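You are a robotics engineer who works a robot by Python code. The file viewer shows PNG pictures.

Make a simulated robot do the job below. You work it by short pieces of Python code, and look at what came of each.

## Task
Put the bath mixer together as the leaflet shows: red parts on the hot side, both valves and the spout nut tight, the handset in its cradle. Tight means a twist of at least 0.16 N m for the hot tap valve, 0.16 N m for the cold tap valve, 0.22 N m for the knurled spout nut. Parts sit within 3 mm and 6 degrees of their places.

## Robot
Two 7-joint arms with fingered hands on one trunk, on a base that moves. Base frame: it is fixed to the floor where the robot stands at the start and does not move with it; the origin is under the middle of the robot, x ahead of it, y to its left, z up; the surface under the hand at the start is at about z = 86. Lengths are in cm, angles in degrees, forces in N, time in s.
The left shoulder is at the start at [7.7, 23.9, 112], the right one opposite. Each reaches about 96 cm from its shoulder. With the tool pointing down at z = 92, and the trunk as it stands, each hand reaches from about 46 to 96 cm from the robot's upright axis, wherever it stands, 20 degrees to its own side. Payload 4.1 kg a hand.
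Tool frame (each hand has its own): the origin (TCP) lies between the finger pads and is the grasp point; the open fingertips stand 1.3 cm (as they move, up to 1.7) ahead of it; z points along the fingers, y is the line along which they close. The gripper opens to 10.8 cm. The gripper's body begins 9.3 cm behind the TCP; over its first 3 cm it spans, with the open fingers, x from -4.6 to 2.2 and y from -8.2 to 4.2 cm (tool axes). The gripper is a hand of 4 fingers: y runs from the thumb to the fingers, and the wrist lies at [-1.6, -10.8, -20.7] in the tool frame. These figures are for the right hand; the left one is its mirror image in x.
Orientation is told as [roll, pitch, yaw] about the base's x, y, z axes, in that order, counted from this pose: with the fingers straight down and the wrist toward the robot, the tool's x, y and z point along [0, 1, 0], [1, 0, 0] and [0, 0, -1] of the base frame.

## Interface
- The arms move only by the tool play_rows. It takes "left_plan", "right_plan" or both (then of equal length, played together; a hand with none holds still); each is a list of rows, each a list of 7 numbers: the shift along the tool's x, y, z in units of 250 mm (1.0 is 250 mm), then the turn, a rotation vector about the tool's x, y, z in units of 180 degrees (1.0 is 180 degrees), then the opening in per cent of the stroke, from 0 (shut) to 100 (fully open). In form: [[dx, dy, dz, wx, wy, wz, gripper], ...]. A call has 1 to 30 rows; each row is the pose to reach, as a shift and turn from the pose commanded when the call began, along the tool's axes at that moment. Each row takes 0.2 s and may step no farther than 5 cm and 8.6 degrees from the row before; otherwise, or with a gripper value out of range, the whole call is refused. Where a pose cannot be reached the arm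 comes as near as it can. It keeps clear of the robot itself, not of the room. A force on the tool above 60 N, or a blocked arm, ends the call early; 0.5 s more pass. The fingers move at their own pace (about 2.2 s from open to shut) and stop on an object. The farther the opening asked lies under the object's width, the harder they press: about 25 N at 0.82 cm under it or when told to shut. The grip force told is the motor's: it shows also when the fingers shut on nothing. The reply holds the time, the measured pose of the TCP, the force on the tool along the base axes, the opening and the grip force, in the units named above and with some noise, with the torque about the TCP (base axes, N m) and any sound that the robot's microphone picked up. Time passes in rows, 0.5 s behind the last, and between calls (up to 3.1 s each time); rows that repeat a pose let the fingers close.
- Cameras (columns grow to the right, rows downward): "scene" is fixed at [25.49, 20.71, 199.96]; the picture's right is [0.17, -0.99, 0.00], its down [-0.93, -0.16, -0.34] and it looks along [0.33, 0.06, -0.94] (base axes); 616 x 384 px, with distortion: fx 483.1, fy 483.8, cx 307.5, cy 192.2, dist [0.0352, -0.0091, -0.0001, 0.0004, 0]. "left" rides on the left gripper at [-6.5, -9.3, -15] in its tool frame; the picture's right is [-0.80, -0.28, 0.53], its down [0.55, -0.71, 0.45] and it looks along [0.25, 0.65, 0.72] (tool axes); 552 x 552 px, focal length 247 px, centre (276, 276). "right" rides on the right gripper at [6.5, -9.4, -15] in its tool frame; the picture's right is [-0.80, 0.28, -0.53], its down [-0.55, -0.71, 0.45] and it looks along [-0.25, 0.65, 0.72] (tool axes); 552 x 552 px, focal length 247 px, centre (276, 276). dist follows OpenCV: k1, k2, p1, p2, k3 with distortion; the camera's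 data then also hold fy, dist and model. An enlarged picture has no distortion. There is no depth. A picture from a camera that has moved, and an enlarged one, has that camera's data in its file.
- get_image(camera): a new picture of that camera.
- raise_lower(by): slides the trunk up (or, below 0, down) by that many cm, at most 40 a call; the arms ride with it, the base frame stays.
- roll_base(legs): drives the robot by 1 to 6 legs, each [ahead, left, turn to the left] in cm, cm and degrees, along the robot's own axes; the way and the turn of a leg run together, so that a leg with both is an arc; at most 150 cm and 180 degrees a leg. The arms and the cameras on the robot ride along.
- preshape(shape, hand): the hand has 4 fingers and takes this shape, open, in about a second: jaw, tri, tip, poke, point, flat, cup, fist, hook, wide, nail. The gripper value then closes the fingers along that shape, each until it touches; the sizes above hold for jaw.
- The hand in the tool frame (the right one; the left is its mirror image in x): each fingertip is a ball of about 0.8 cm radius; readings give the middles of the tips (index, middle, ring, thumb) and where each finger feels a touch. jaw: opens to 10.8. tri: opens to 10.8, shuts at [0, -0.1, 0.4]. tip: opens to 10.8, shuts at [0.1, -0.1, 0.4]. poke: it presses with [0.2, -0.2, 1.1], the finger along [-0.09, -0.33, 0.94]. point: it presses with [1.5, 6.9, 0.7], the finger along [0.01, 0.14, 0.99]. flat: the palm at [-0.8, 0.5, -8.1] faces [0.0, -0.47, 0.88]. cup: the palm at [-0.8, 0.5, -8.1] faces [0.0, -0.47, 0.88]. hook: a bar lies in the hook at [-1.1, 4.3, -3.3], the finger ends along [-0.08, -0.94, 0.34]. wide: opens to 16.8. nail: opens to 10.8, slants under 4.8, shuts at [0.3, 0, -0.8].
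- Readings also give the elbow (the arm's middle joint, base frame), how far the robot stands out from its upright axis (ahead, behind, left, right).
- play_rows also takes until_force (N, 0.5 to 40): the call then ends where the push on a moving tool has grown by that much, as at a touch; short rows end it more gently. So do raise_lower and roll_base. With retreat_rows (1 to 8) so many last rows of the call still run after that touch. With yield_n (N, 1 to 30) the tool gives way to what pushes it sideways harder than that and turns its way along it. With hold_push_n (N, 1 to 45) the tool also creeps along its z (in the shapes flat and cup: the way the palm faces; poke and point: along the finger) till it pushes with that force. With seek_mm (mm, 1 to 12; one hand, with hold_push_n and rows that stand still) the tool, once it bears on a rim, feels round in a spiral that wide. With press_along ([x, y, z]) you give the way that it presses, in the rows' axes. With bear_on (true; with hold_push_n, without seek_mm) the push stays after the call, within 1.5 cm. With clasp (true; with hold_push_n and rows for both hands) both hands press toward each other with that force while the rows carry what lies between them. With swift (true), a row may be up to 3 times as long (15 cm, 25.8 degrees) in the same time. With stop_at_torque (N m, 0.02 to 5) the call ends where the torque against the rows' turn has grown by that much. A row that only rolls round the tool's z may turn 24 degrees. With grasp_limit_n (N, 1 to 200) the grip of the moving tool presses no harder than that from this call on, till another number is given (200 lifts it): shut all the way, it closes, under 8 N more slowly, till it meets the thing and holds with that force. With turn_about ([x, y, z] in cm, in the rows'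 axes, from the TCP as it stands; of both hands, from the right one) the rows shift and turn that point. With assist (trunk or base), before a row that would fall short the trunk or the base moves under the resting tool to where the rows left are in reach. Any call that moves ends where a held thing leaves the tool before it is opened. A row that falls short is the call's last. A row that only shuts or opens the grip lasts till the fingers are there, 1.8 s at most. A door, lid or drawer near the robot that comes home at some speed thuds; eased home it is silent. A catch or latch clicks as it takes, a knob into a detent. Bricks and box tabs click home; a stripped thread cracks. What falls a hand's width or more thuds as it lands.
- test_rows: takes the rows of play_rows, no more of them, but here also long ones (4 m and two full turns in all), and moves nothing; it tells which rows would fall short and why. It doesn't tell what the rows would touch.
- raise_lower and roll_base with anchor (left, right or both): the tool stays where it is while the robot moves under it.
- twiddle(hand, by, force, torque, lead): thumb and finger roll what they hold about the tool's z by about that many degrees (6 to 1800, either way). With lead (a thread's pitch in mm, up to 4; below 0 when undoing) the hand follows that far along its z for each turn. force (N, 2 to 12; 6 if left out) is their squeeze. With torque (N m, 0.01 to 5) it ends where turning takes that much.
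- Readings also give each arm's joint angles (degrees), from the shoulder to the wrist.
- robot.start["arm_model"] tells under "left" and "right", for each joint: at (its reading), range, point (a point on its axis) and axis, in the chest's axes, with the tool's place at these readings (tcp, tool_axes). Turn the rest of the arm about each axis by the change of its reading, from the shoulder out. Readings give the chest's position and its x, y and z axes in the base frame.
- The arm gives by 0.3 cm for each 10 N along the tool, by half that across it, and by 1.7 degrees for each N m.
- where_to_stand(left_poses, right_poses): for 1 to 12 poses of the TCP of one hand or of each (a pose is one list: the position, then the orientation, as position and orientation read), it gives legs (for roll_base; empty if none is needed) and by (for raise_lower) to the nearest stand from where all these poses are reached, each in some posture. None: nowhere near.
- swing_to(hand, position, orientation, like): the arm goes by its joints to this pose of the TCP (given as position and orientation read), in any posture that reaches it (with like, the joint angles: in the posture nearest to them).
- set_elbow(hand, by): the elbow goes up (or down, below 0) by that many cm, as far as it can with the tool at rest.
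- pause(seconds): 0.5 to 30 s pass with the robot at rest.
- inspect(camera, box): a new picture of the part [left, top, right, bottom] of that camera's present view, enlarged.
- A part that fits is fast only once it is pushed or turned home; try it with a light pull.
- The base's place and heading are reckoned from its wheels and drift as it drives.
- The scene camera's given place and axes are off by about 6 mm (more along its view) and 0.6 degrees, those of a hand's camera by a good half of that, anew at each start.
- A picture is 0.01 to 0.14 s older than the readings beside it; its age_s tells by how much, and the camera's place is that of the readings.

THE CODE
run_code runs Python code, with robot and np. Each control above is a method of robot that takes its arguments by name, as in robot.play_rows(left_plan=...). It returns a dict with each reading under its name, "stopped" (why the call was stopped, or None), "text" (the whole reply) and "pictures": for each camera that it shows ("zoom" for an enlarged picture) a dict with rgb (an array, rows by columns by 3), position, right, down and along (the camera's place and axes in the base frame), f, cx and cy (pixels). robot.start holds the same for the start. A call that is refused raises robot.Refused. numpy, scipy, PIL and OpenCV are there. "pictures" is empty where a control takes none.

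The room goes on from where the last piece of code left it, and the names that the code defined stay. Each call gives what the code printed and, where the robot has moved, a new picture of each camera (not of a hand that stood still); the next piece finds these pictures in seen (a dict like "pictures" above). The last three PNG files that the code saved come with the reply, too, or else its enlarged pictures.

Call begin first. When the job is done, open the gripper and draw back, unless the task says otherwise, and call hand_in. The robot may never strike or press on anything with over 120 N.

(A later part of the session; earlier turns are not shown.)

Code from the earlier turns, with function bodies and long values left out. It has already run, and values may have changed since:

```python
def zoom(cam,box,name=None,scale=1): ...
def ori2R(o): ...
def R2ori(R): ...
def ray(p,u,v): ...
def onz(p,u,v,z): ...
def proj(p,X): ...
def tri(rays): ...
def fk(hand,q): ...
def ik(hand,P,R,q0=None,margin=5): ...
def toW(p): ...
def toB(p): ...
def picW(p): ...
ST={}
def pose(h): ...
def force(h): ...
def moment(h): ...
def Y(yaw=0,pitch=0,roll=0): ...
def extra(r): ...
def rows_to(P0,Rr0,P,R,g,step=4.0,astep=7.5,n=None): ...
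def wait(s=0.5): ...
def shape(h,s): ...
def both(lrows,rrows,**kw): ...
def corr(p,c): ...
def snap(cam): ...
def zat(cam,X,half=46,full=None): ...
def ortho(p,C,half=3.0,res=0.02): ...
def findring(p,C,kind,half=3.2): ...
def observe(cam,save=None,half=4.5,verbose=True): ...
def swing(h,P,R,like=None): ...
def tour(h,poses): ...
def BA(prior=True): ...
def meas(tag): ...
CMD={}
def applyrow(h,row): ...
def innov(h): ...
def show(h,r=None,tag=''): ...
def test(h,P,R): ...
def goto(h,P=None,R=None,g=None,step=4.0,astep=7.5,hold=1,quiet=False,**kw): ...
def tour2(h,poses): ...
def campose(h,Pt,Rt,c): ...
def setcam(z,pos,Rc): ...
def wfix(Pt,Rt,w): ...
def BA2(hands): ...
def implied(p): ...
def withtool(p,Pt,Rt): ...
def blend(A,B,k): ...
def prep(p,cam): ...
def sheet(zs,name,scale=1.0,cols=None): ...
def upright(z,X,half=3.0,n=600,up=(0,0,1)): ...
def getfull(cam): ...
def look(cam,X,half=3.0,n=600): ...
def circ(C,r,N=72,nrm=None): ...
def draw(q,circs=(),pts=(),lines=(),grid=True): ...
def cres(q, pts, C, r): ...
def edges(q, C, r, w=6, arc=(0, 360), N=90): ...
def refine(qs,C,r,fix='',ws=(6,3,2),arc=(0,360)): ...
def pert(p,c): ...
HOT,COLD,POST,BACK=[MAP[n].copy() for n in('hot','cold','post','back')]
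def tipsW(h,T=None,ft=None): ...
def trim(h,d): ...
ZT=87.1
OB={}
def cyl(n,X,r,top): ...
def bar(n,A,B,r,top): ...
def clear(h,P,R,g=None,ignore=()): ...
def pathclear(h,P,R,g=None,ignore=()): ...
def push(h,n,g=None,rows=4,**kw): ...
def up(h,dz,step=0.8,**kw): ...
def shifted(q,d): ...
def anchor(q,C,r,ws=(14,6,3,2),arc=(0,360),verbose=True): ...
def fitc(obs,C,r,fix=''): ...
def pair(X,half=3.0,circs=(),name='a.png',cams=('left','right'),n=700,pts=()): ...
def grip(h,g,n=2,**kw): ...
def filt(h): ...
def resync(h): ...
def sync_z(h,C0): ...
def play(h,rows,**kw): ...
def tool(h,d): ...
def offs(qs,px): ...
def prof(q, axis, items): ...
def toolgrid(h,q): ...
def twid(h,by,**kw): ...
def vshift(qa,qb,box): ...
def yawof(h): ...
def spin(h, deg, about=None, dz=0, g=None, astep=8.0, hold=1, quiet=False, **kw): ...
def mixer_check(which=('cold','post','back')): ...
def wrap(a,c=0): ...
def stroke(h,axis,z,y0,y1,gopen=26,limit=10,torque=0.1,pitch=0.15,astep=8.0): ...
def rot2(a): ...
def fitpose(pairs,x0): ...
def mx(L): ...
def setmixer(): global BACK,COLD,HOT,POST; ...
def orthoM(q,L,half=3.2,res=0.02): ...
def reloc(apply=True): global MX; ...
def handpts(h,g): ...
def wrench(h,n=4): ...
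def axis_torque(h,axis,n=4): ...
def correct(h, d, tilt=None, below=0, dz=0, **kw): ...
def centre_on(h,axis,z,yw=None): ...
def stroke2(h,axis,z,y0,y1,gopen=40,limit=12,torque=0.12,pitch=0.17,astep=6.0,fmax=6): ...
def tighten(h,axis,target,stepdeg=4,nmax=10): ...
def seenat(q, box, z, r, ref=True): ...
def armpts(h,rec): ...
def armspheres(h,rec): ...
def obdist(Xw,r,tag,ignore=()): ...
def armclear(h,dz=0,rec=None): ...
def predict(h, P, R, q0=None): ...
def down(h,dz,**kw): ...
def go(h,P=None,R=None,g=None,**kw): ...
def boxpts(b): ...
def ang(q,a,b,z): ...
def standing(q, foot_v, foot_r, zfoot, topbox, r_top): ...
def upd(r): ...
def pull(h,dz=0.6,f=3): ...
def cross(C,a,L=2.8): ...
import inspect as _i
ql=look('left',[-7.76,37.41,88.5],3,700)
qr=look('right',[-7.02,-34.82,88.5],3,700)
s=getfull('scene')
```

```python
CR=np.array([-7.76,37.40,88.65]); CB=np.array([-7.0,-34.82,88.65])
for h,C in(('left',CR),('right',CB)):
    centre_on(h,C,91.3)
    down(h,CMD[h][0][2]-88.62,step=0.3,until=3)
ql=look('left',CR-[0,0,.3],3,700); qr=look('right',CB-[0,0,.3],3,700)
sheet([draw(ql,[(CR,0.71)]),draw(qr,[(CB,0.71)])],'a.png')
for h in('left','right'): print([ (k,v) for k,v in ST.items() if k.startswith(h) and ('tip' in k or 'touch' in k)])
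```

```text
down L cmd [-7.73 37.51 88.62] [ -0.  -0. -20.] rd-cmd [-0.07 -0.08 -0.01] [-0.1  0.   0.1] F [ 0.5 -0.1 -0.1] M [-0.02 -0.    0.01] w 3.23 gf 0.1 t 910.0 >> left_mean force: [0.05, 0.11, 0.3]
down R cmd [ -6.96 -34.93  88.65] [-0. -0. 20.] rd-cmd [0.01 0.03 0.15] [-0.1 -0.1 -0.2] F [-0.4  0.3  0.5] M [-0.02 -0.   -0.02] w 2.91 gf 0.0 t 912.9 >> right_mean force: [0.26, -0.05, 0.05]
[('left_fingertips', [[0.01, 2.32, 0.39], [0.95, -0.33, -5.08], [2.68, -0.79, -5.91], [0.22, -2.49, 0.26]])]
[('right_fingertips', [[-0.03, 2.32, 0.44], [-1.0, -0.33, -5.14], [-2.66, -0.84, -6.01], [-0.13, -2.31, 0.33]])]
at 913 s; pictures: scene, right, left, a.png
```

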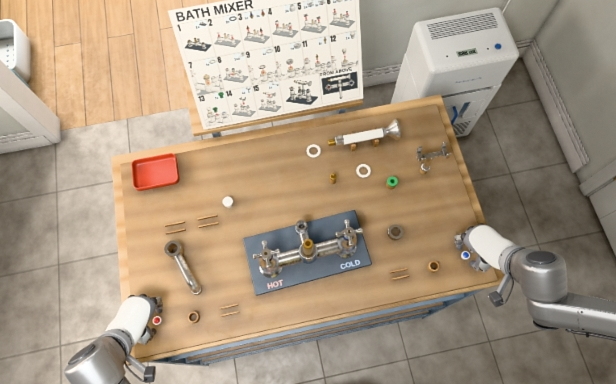

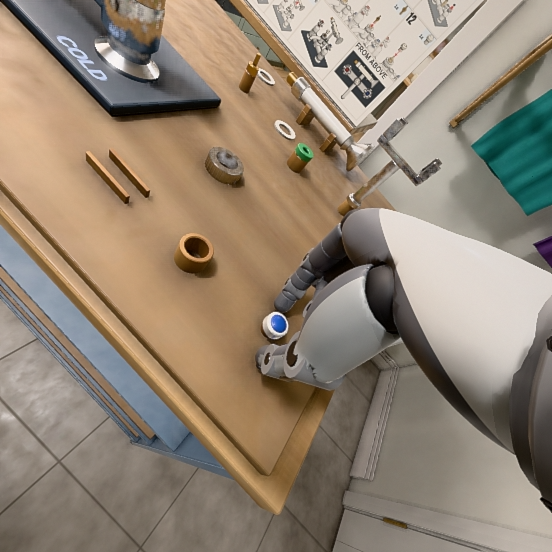

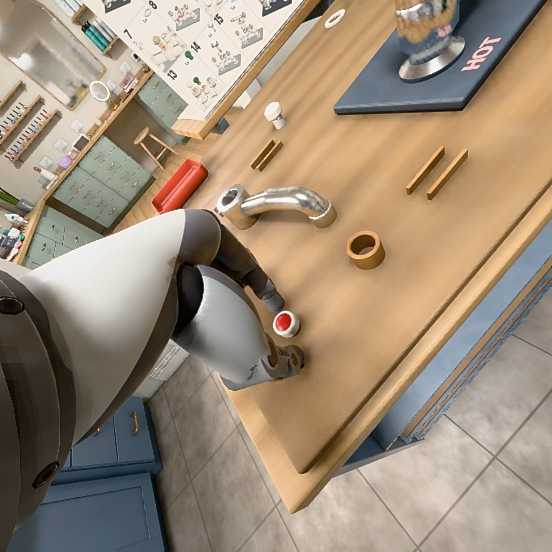

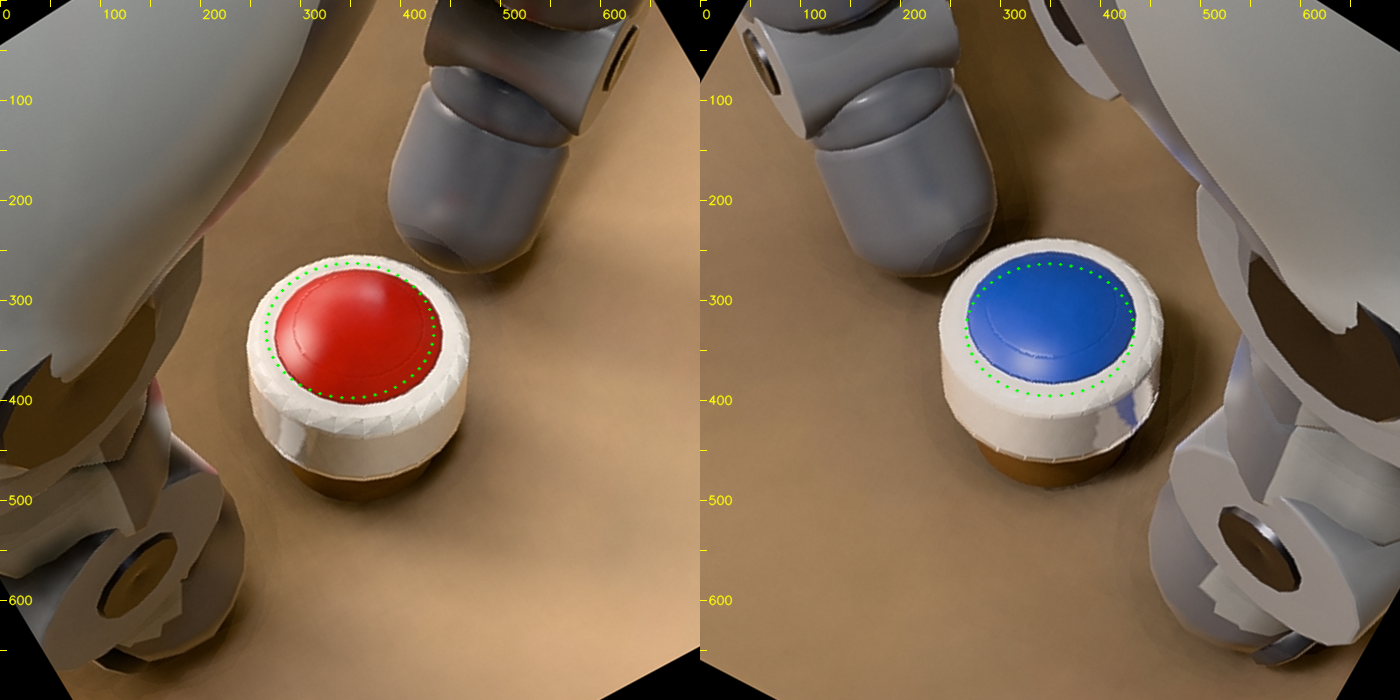

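```python
for h,q,b in(('left',ql,(275,443,269,405)),('right',qr,(266,436,251,383))):
    zz=88.65+(q['T'][0][2]-CMD[h][0][2])
    C=seenat(q,b,zz,0.71); print(h,'in tool',CMD[h][1].T@(C-CMD[h][0]))
for h in('left','right'):
    T=[]
    play(h,[[0,0,0,0,0,0,24]]*2)
    for i in range(5): wait(); T.append(ST[h+'_fingertips'])
    print(h,np.mean(T,0)[[0,3]],ST[h+'_grip_width'])
ql=look('left',CR-[0,0,.3],3,700); qr=look('right',CB-[0,0,.3],3,700)
def tipsX(q,h): 
    return [q['T'][0]+q['T'][1]@np.array(ST[h+'_fingertips'][i]) for i in(0,3)]
sheet([draw(ql,[],tipsX(ql,'left')),draw(qr,[],tipsX(qr,'right'))],'a.png')
```

```text
seen [-7.77 37.3  88.65] r 0.712 res 0.0017
left in tool [-0.21  0.03 -0.03]
  seen [ -6.87 -34.88  88.65] r 0.718 res 0.002
right in tool [ 0.02  0.1  -0.  ]
left [[-0.05  1.99  0.46]
 [ 0.18 -2.08  0.3 ]] 2.73
right [[-0.02  2.1   0.49]
 [-0.15 -2.22  0.21]] 2.63
at 920 s; pictures: scene, left, a.png
```

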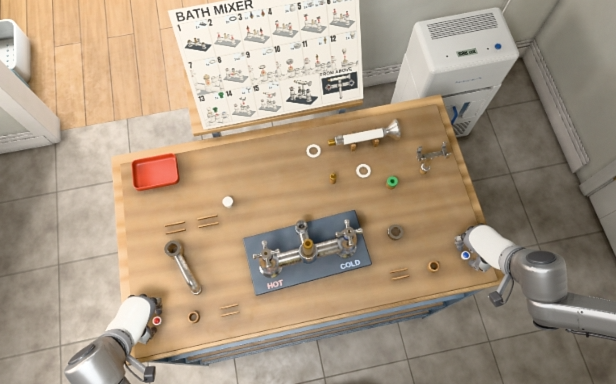

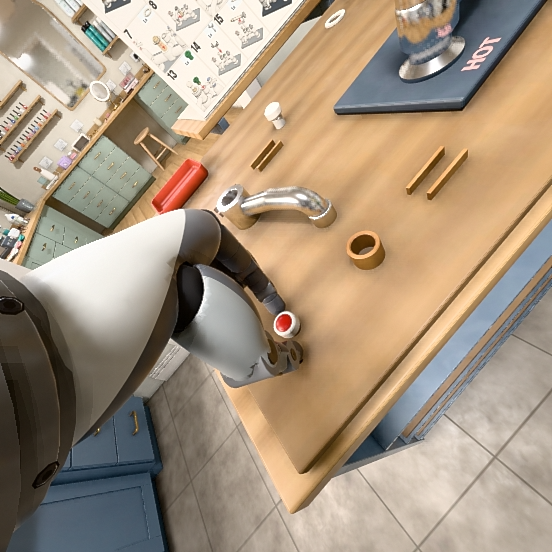

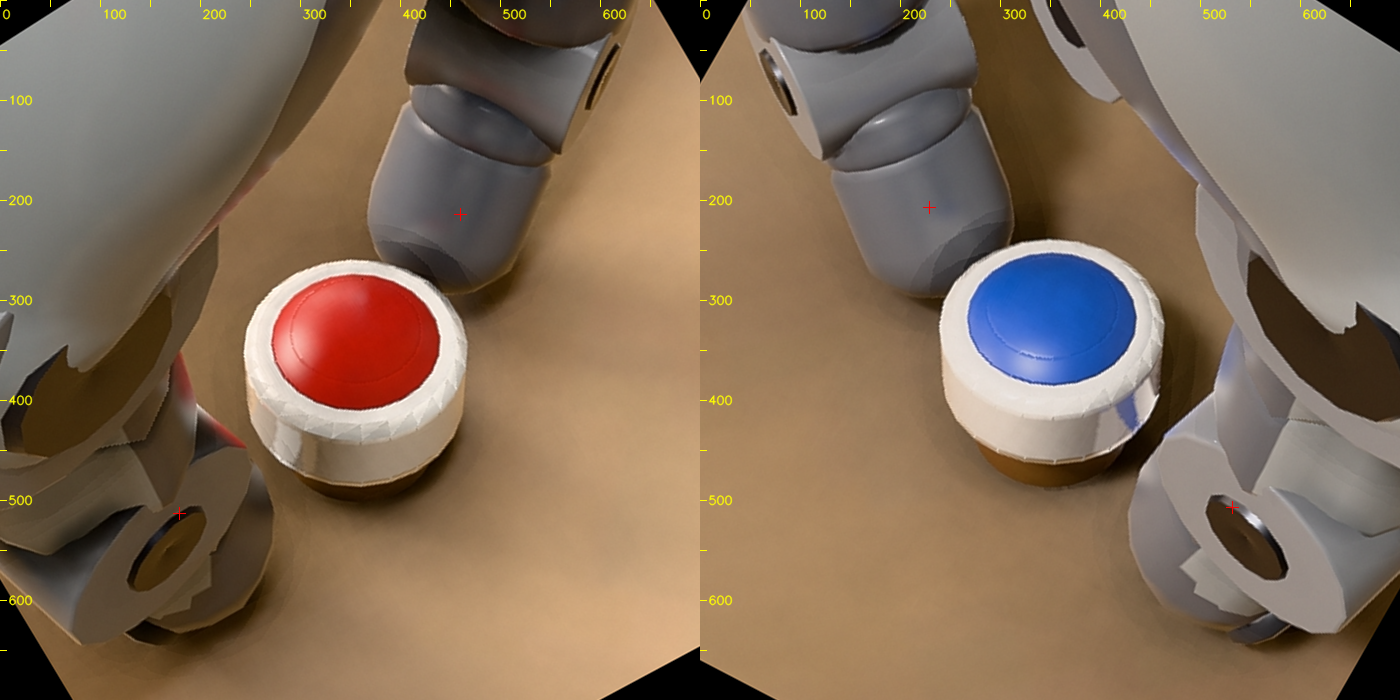

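```python
goto('left',CMD['left'][0]+tool('left',[-0.24,0.06,0]),quiet=True)
goto('right',CMD['right'][0]+tool('right',[0.07,0.13,0]),quiet=True)
for h in('left','right'):
    grip(h,0,3,grasp_limit_n=10)
    print(ST[h+'_fingertips'])
ql=look('left',CR-[0,0,.3],3,700); qr=look('right',CB-[0,0,.3],3,700)
sheet([draw(ql,[],tipsX(ql,'left')),draw(qr,[],tipsX(qr,'right'))],'a.png')
```

```text
grip L cmd [-7.75 37.26 88.62] [ -0.  -0. -20.] rd-cmd [-0.13  0.12  0.12] [-0.1  0.   0.1] F [0.4 0.6 0.1] M [ 0.    0.   -0.02] w 1.69 gf 9.6 t 922.6 >> left_mean force: [-0.04, 0.04, 0.19] | left_touch: [[-0.2, 0.89, 0.33], -, -, [-0.11, -0.95, 0.2]]
[[-0.09, 1.5, 0.37], [0.94, -0.43, -5.69], [2.69, -0.86, -6.61], [0.01, -1.62, 0.33]]
grip R cmd [ -6.86 -34.82  88.65] [-0. -0. 20.] rd-cmd [-0.03  0.1  -0.07] [-0.1 -0.1 -0.2] F [-0.1  0.5  0.3] M [-0.02  0.01  0.02] w 1.44 gf 9.4 t 924.3 >> left_touch: [[-0.18, 0.84, 0.39], -, -, [-0.12, -0.85, 0.28]] | right_mean force: [0.04, -0.03, 0.15] | right_touch: [[-0.01, 0.77, 0.37], -, -, [-0.09, -1.1, 0.34]]
[[0.12, 1.34, 0.4], [-0.91, -0.41, -5.99], [-2.77, -0.62, -6.86], [-0.04, -1.7, 0.35]]
at 924 s; pictures: scene, right, left, a.png
```

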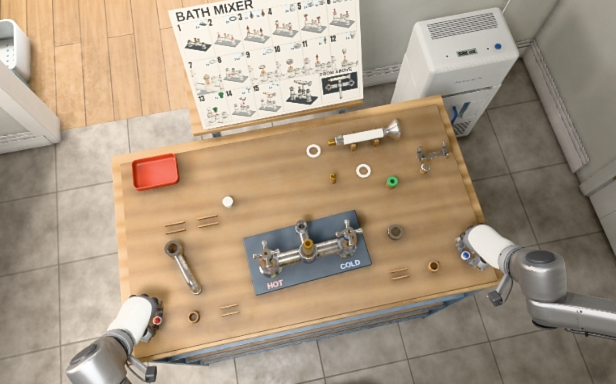

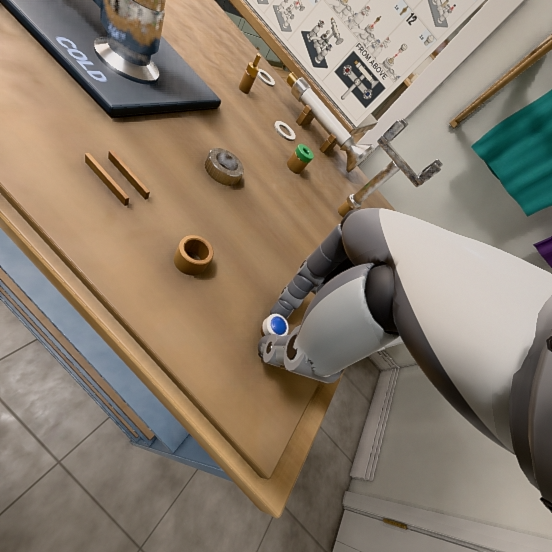

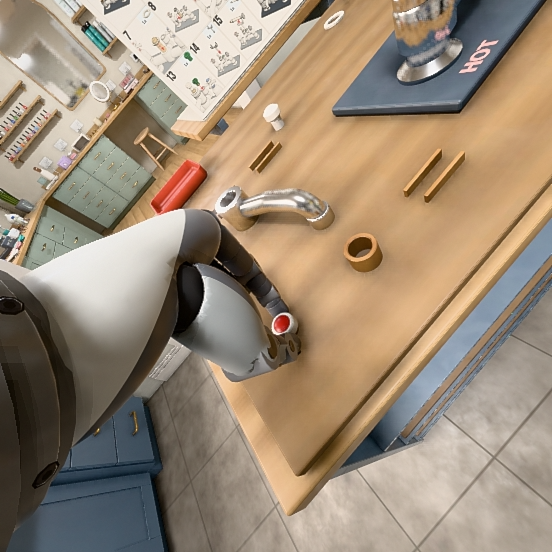

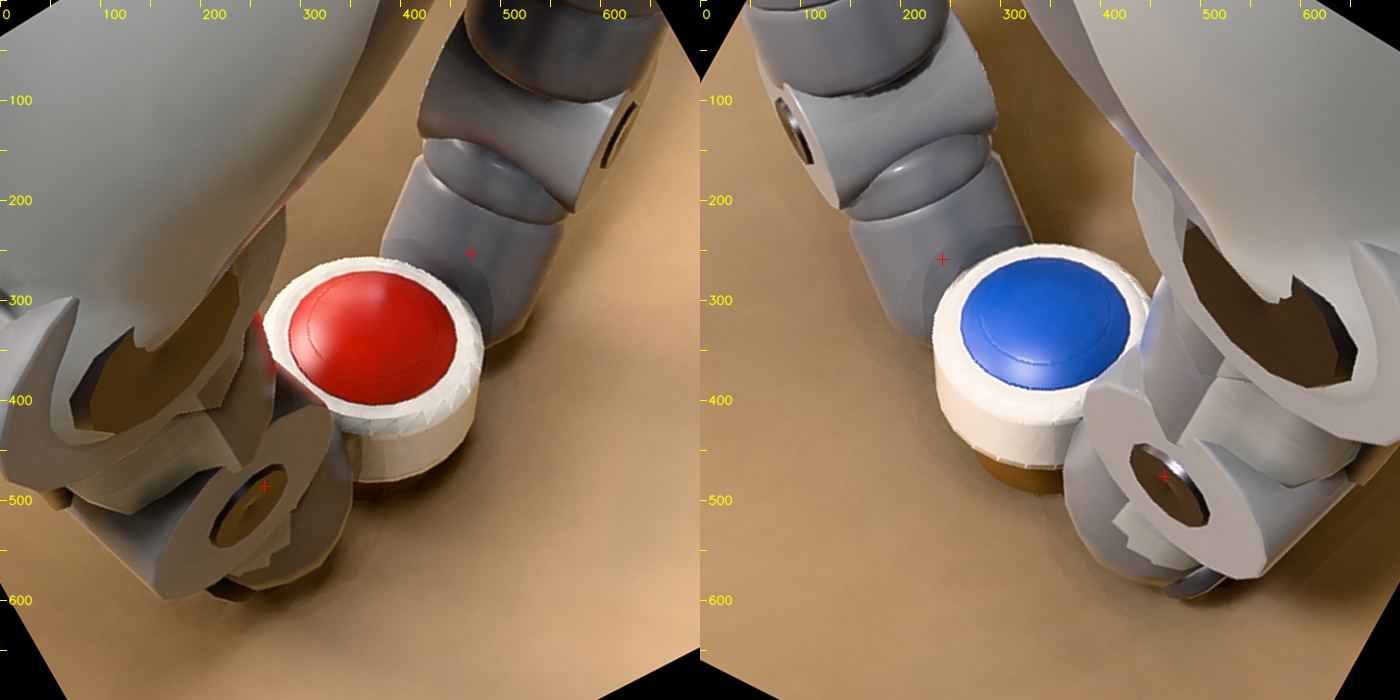

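```python
for h in('left','right'):
    up(h,2.4,step=0.4,until_force=4)
del OB['capR'],OB['capB']
cyl('holdR',CR,0.8,88.0); cyl('holdB',CB,0.8,88.0)
ql=look('left',CMD['left'][0]-[0,0,.3],3,700); qr=look('right',CMD['right'][0]-[0,0,.3],3,700)
sheet([draw(ql),draw(qr)],'a.png')
```

```text
L cmd [-7.76 37.26 91.01] [ -0.  -0. -20.] rd-cmd [-0.08 -0.02 -0.05] [-0.1  0.   0.1] F [ 0.   0.1 -0.1] M [-0.03 -0.02  0.  ] w 1.69 gf 10.0 t 926.4 >> left_touch: [[-0.26, 0.82, 0.39], -, -, [-0.02, -0.86, 0.34]] | right_touch: [[0.12, 0.8, 0.3], -, -, [0.1, -1.02, 0.3]]
 R cmd [ -6.86 -34.82  91.04] [-0. -0. 20.] rd-cmd [-0.02 -0.06 -0.08] [-0.1 -0.1 -0.2] F [-0.5 -0.8  0.4] M [ 0.   -0.02  0.01] w 1.44 gf 10.0 t 928.5 >> left_touch: [[-0.16, 0.93, 0.41], -, -, [-0.11, -0.88, 0.29]] | right_touch: [[0.02, 0.74, 0.44], -, -, [0.05, -1.07, 0.35]]
at 929 s; pictures: scene, right, left, a.png
```

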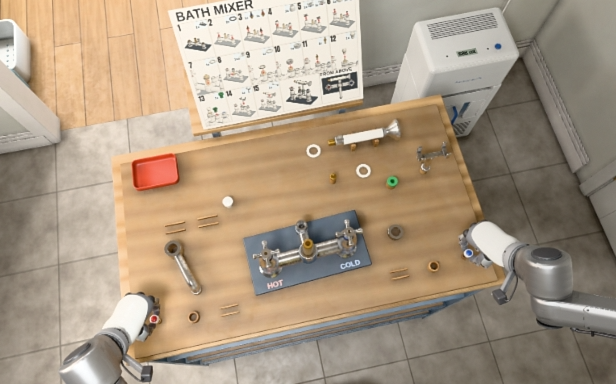

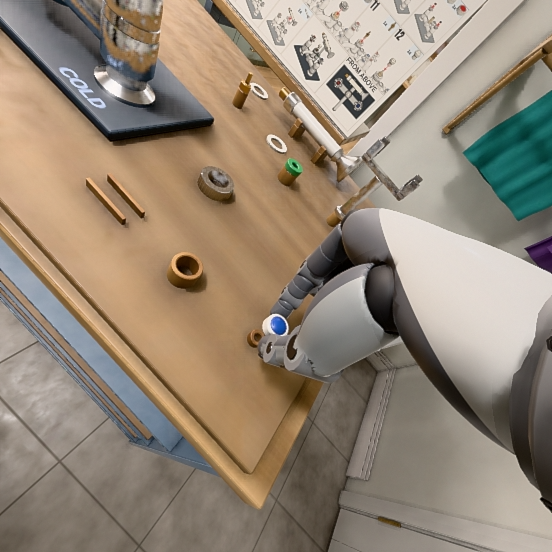

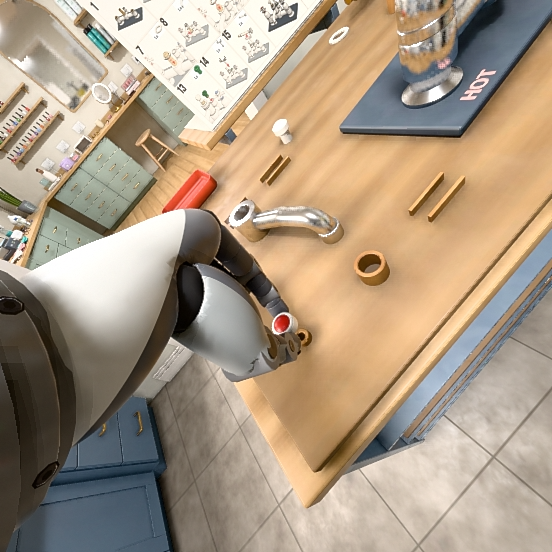

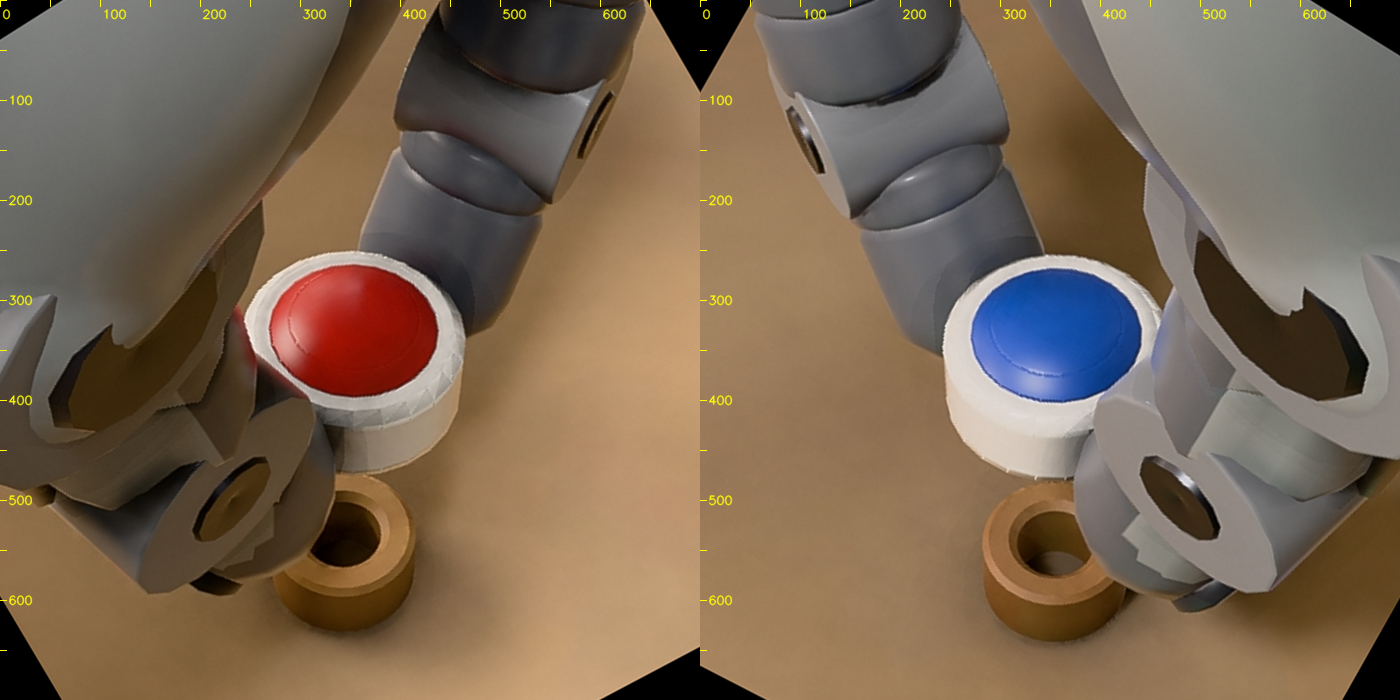

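```python
go('left',[-7.76,37.26,106],Y(-20),quiet=True)
go('right',[-6.86,-34.8,99],Y(20),quiet=True)
reloc()
go('left',[HOT[0],HOT[1],105],Y(-20),ignore=('hot',))
go('right',[3,-19,98],Y(55))
qs=pair([HOT[0],HOT[1],103.2],3.2,[([HOT[0],HOT[1],101.5],0.45)])
```

```text
mark H moved [0.0, -0.001] 1.0
  mark C moved [0.0, 0.001] 1.0
  mixer [-0.279, 1.309, 3.665]
 L cmd [ -0.86  10.31 104.99] [  0.   0. -20.] rd-cmd [-0.09 -0.08 -0.05] [-0.   0.   0.1] F [ 0.2 -0.2 -0.4] M [0.01 0.01 0.  ] w 1.74 gf 9.8 t 934.0 >> left_touch: [[-0.06, 0.96, 0.35], -, -, [-0.07, -0.88, 0.35]] | right_touch: [[0.06, 0.74, 0.37], -, -, [-0.02, -1.09, 0.33]]
 R cmd [  3.   -19.01  97.98] [-0. -0. 55.] rd-cmd [-0.04 -0.13 -0.13] [ 0.  -0.3 -0.2] F [ 0.5  0.  -0.4] M [-0.02 -0.02 -0.01] w 1.49 gf 10.6 t 936.4 >> left_touch: [[-0.14, 0.91, 0.35], -, -, [-0.13, -0.95, 0.27]] | right_touch: [[0.11, 0.8, 0.33], -, -, [-0.07, -1.09, 0.26]]
at 936 s; pictures: scene, right, left, a.png
```

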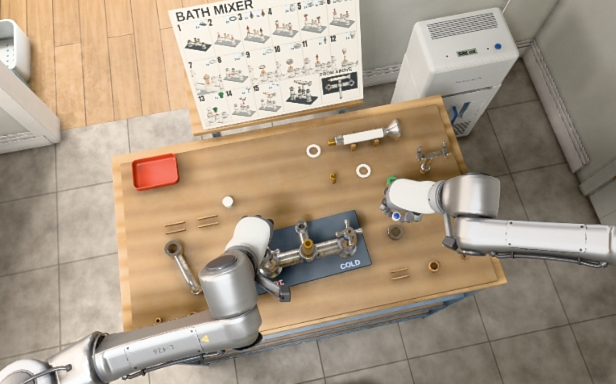

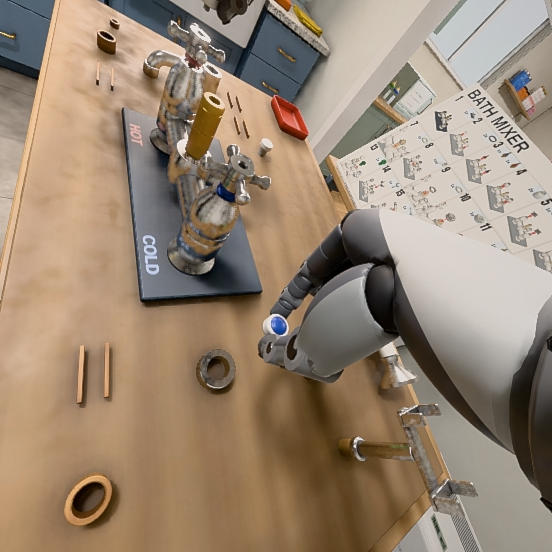

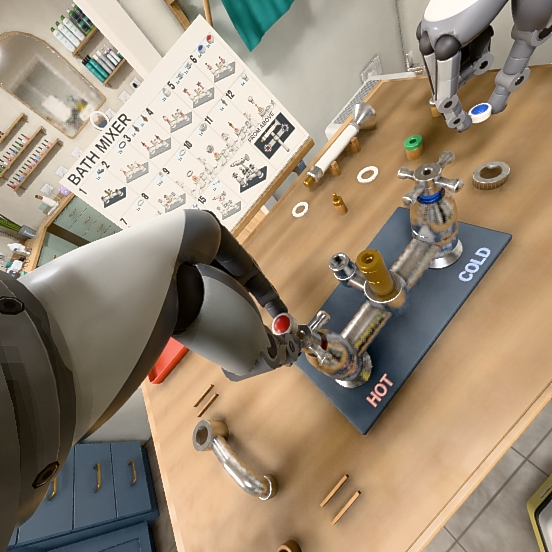

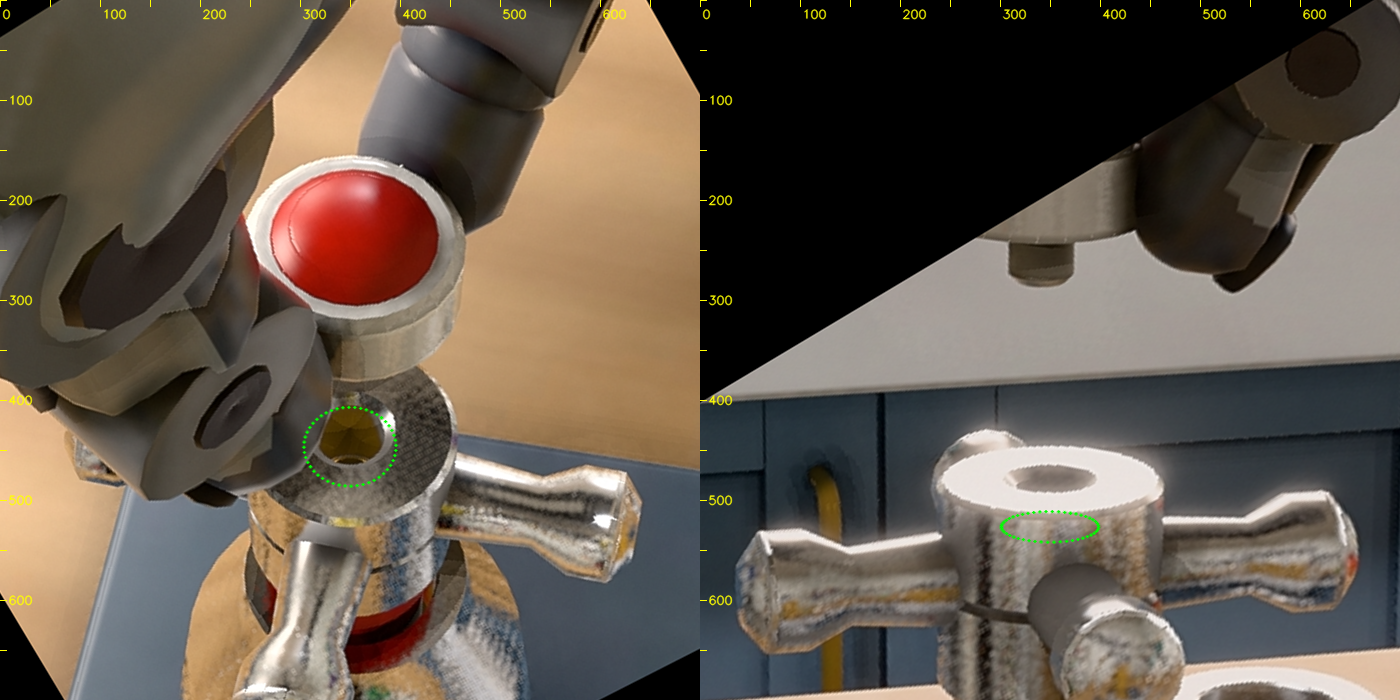

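```python
up('left',-1.35,step=0.4,quiet=True,until_force=3)
go('right',[3,-19,100],Y(60),quiet=True)
qs=pair([HOT[0],HOT[1],102.6],2.0,[])
print([q['right'] for q in qs],[q['along'] for q in qs])
```

```text
[array([ 0.23, -0.97,  0.  ]), array([ 0.98, -0.19,  0.  ])] [array([ 0.56,  0.13, -0.82]), array([ 0.18,  0.93, -0.33])]
at 939 s; pictures: scene, right, left, a.png
```

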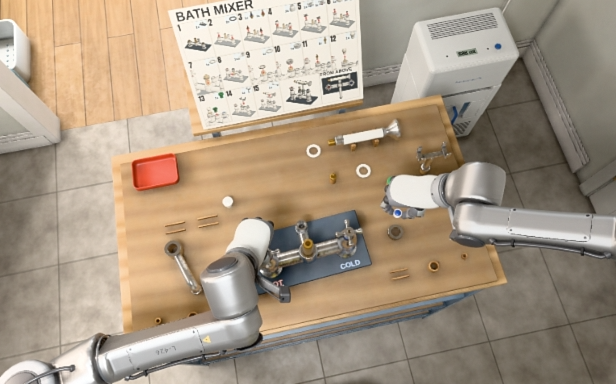

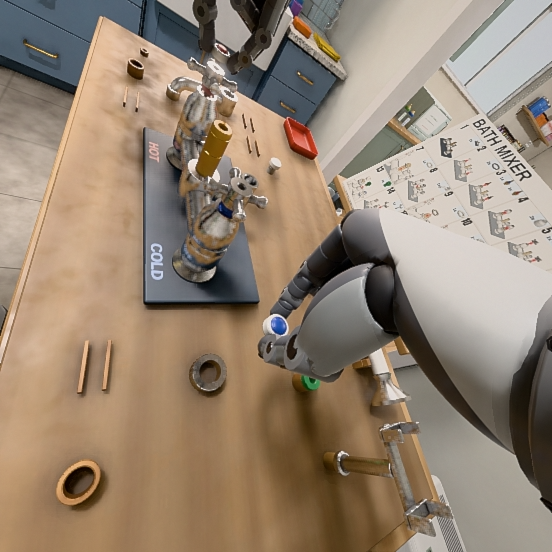

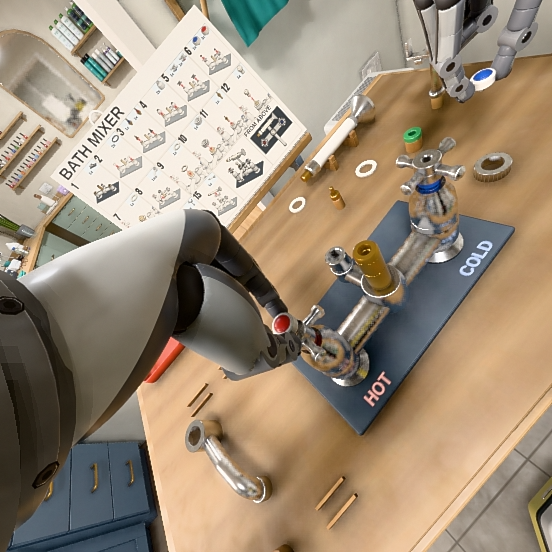

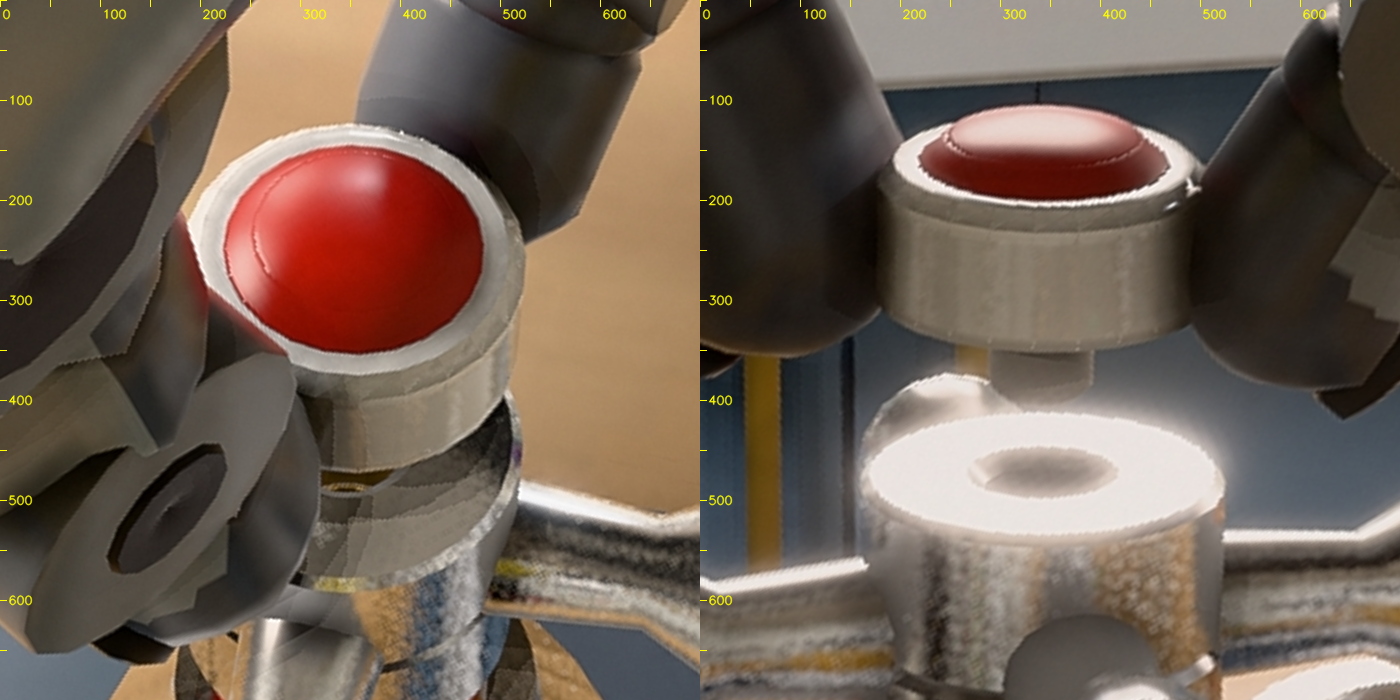

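```python
correct('left',np.array([0,0.03,0]),quiet=True)
down('left',1.25,step=0.08,until=3)
qs=pair([HOT[0],HOT[1],102.2],2.0,[])
```

```text
down L cmd [ -0.86  10.28 102.74] [  0.   0. -20.] rd-cmd [-0.02  0.07  0.  ] [-0.1  0.   0.1] F [0.3 0.5 0.6] M [0.03 0.02 0.01] w 1.51 gf 6.7 t 944.0 >> left_touch: [[-0.11, 0.98, 0.46], -, -, [-0.06, -0.92, 0.34]] | right_touch: [[0.11, 0.83, 0.41], -, -, [-0.13, -1.09, 0.3]] | stopped in row 17 (left hand): the force on the tool changed by as much as was asked; the commanded pose now lies on the row's line, as far along as the tool got
at 944 s; pictures: scene, left, a.png
```

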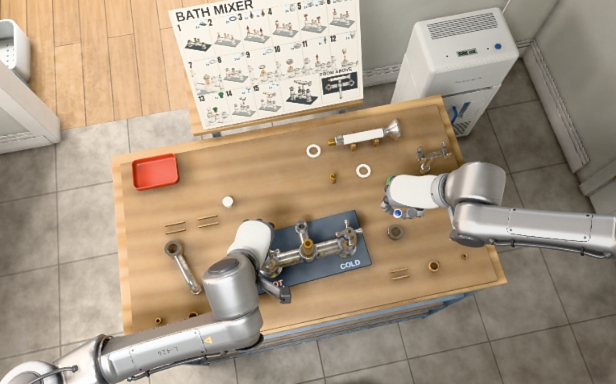

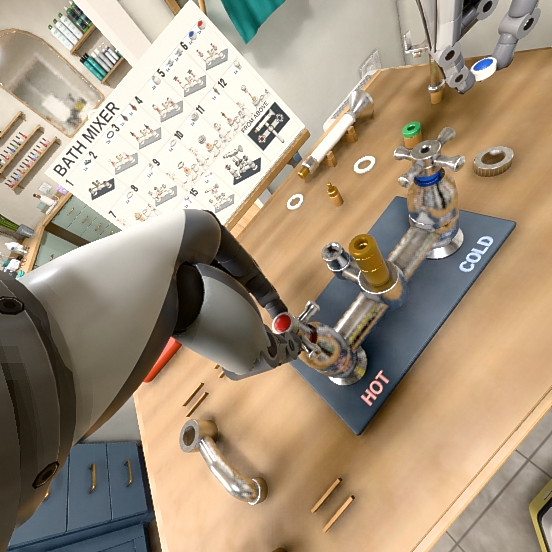

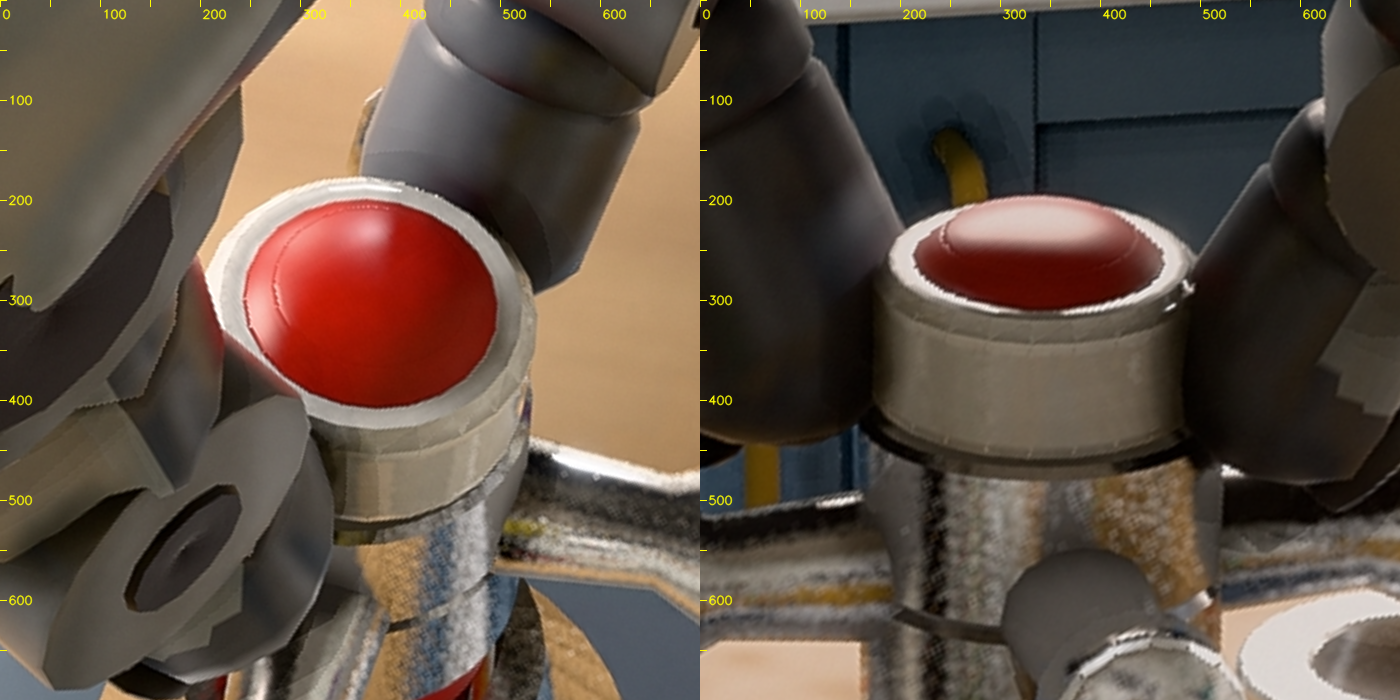

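```python
grip('left',26,2)
qs=pair([HOT[0],HOT[1],102.2],2.0,[])
```

```text
grip L cmd [ -0.86  10.28 102.74] [  0.   0. -20.] rd-cmd [-0.04  0.07 -0.02] [-0.1  0.   0.1] F [ 0.5 -0.2 -0.7] M [ 0.05 -0.02 -0.01] w 2.89 gf 0.1 t 946.4 >> left_mean force: [0.16, 0.07, 0.22] | right_touch: [[0.05, 0.79, 0.37], -, -, [-0.15, -1.1, 0.33]]
at 946 s; pictures: scene, left, a.png
```

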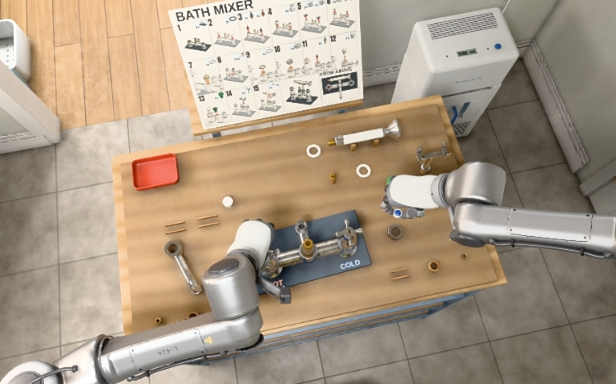

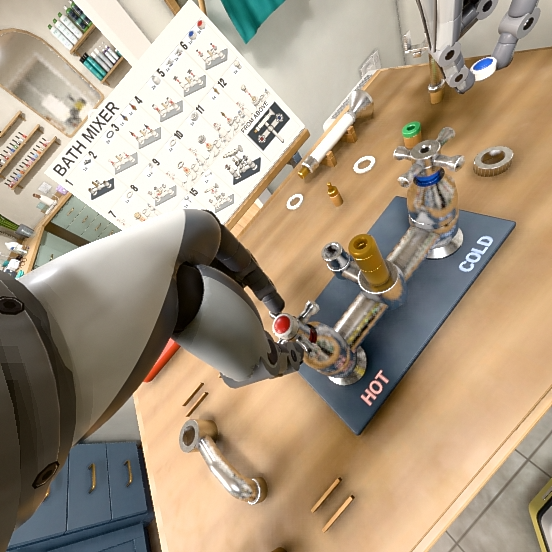

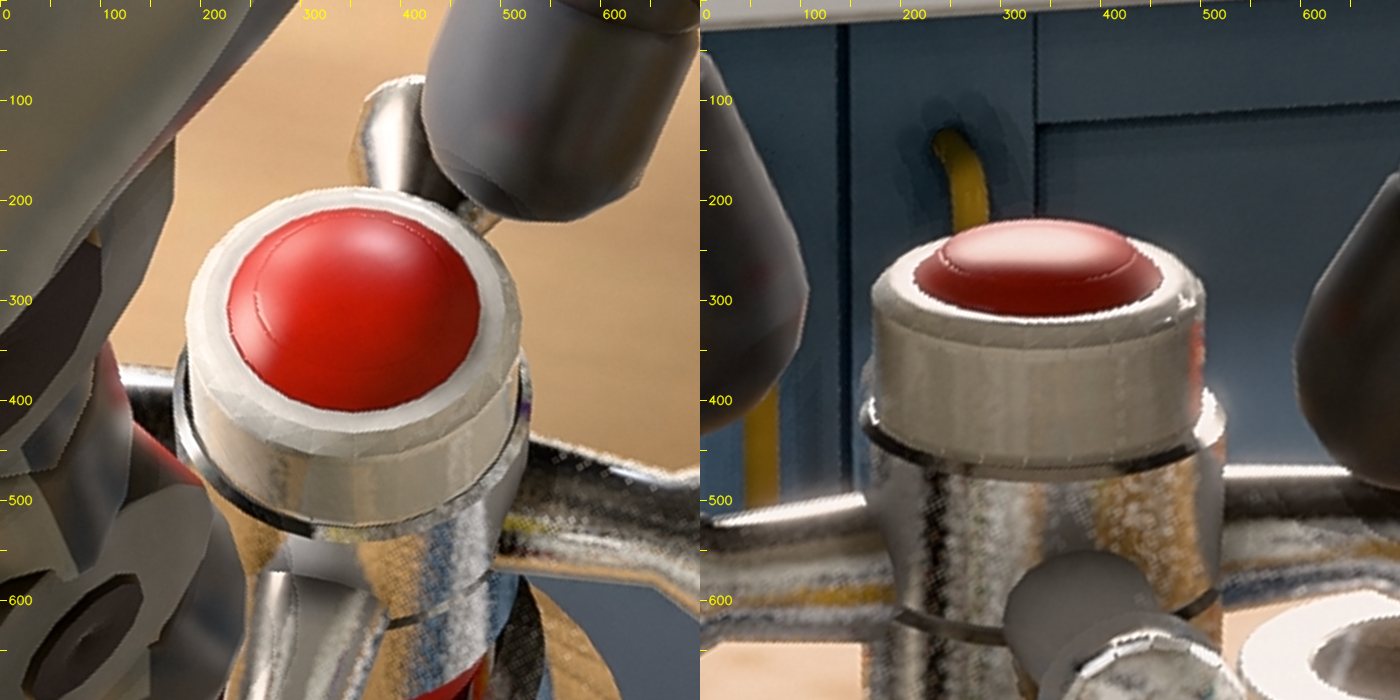

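```python
up('left',2.2,step=0.6,quiet=True)
grip('left',0,2,grasp_limit_n=10)
goto('left',CMD['left'][0]+tool('left',[0.08,0.06,0]),quiet=True)
down('left',1.5,step=0.1,until=3)
push('left',9,rows=10)
qs=pair([HOT[0],HOT[1],102.6],2.0,[])
```

```text
grip L cmd [ -0.86  10.27 104.9 ] [ -0.  -0. -20.] rd-cmd [ 0.04 -0.06 -0.03] [-0.1  0.   0.1] F [-0.  -0.1  0.6] M [0.01 0.02 0.01] w 0.0 gf 10.2 t 949.8 >> left_mean force: [-0.01, -0.03, -0.26] | right_touch: [[0.14, 0.78, 0.38], -, -, [-0.04, -1.15, 0.26]]
down L cmd [ -0.77  10.33 104.06] [ -0.  -0. -20.] rd-cmd [-0.06  0.08  0.  ] [-0.1  0.   0.1] F [-0.7 -0.6  0.8] M [-0.   -0.01  0.01] w 0.0 gf 8.3 t 953.7 >> right_touch: [[0.12, 0.76, 0.33], -, -, [-0.04, -1.08, 0.31]] | stopped in row 12 (left hand): the force on the tool changed by as much as was asked; the commanded pose now lies on the row's line, as far along as the tool got
   *** 956.2 ['heard: snap']
push L cmd [ -0.77  10.33 103.93] [ -0.  -0. -20.] rd-cmd [-0.09 -0.05  0.  ] [-0.2 -0.2  0.2] F [ 1.2 -4.2  9.5] M [-0.09 -0.07 -0.04] w 0.0 gf 4.5 t 956.2 >> left_mean force: [0.89, -1.26, 8.46] | left_touch: [[-0.04, 0.39, 0.9], -, -, -] | right_touch: [[0.2, 0.82, 0.46], -, -, [0.01, -1.07, 0.31]] | heard: snap
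at 956 s; pictures: scene, left, a.png
```

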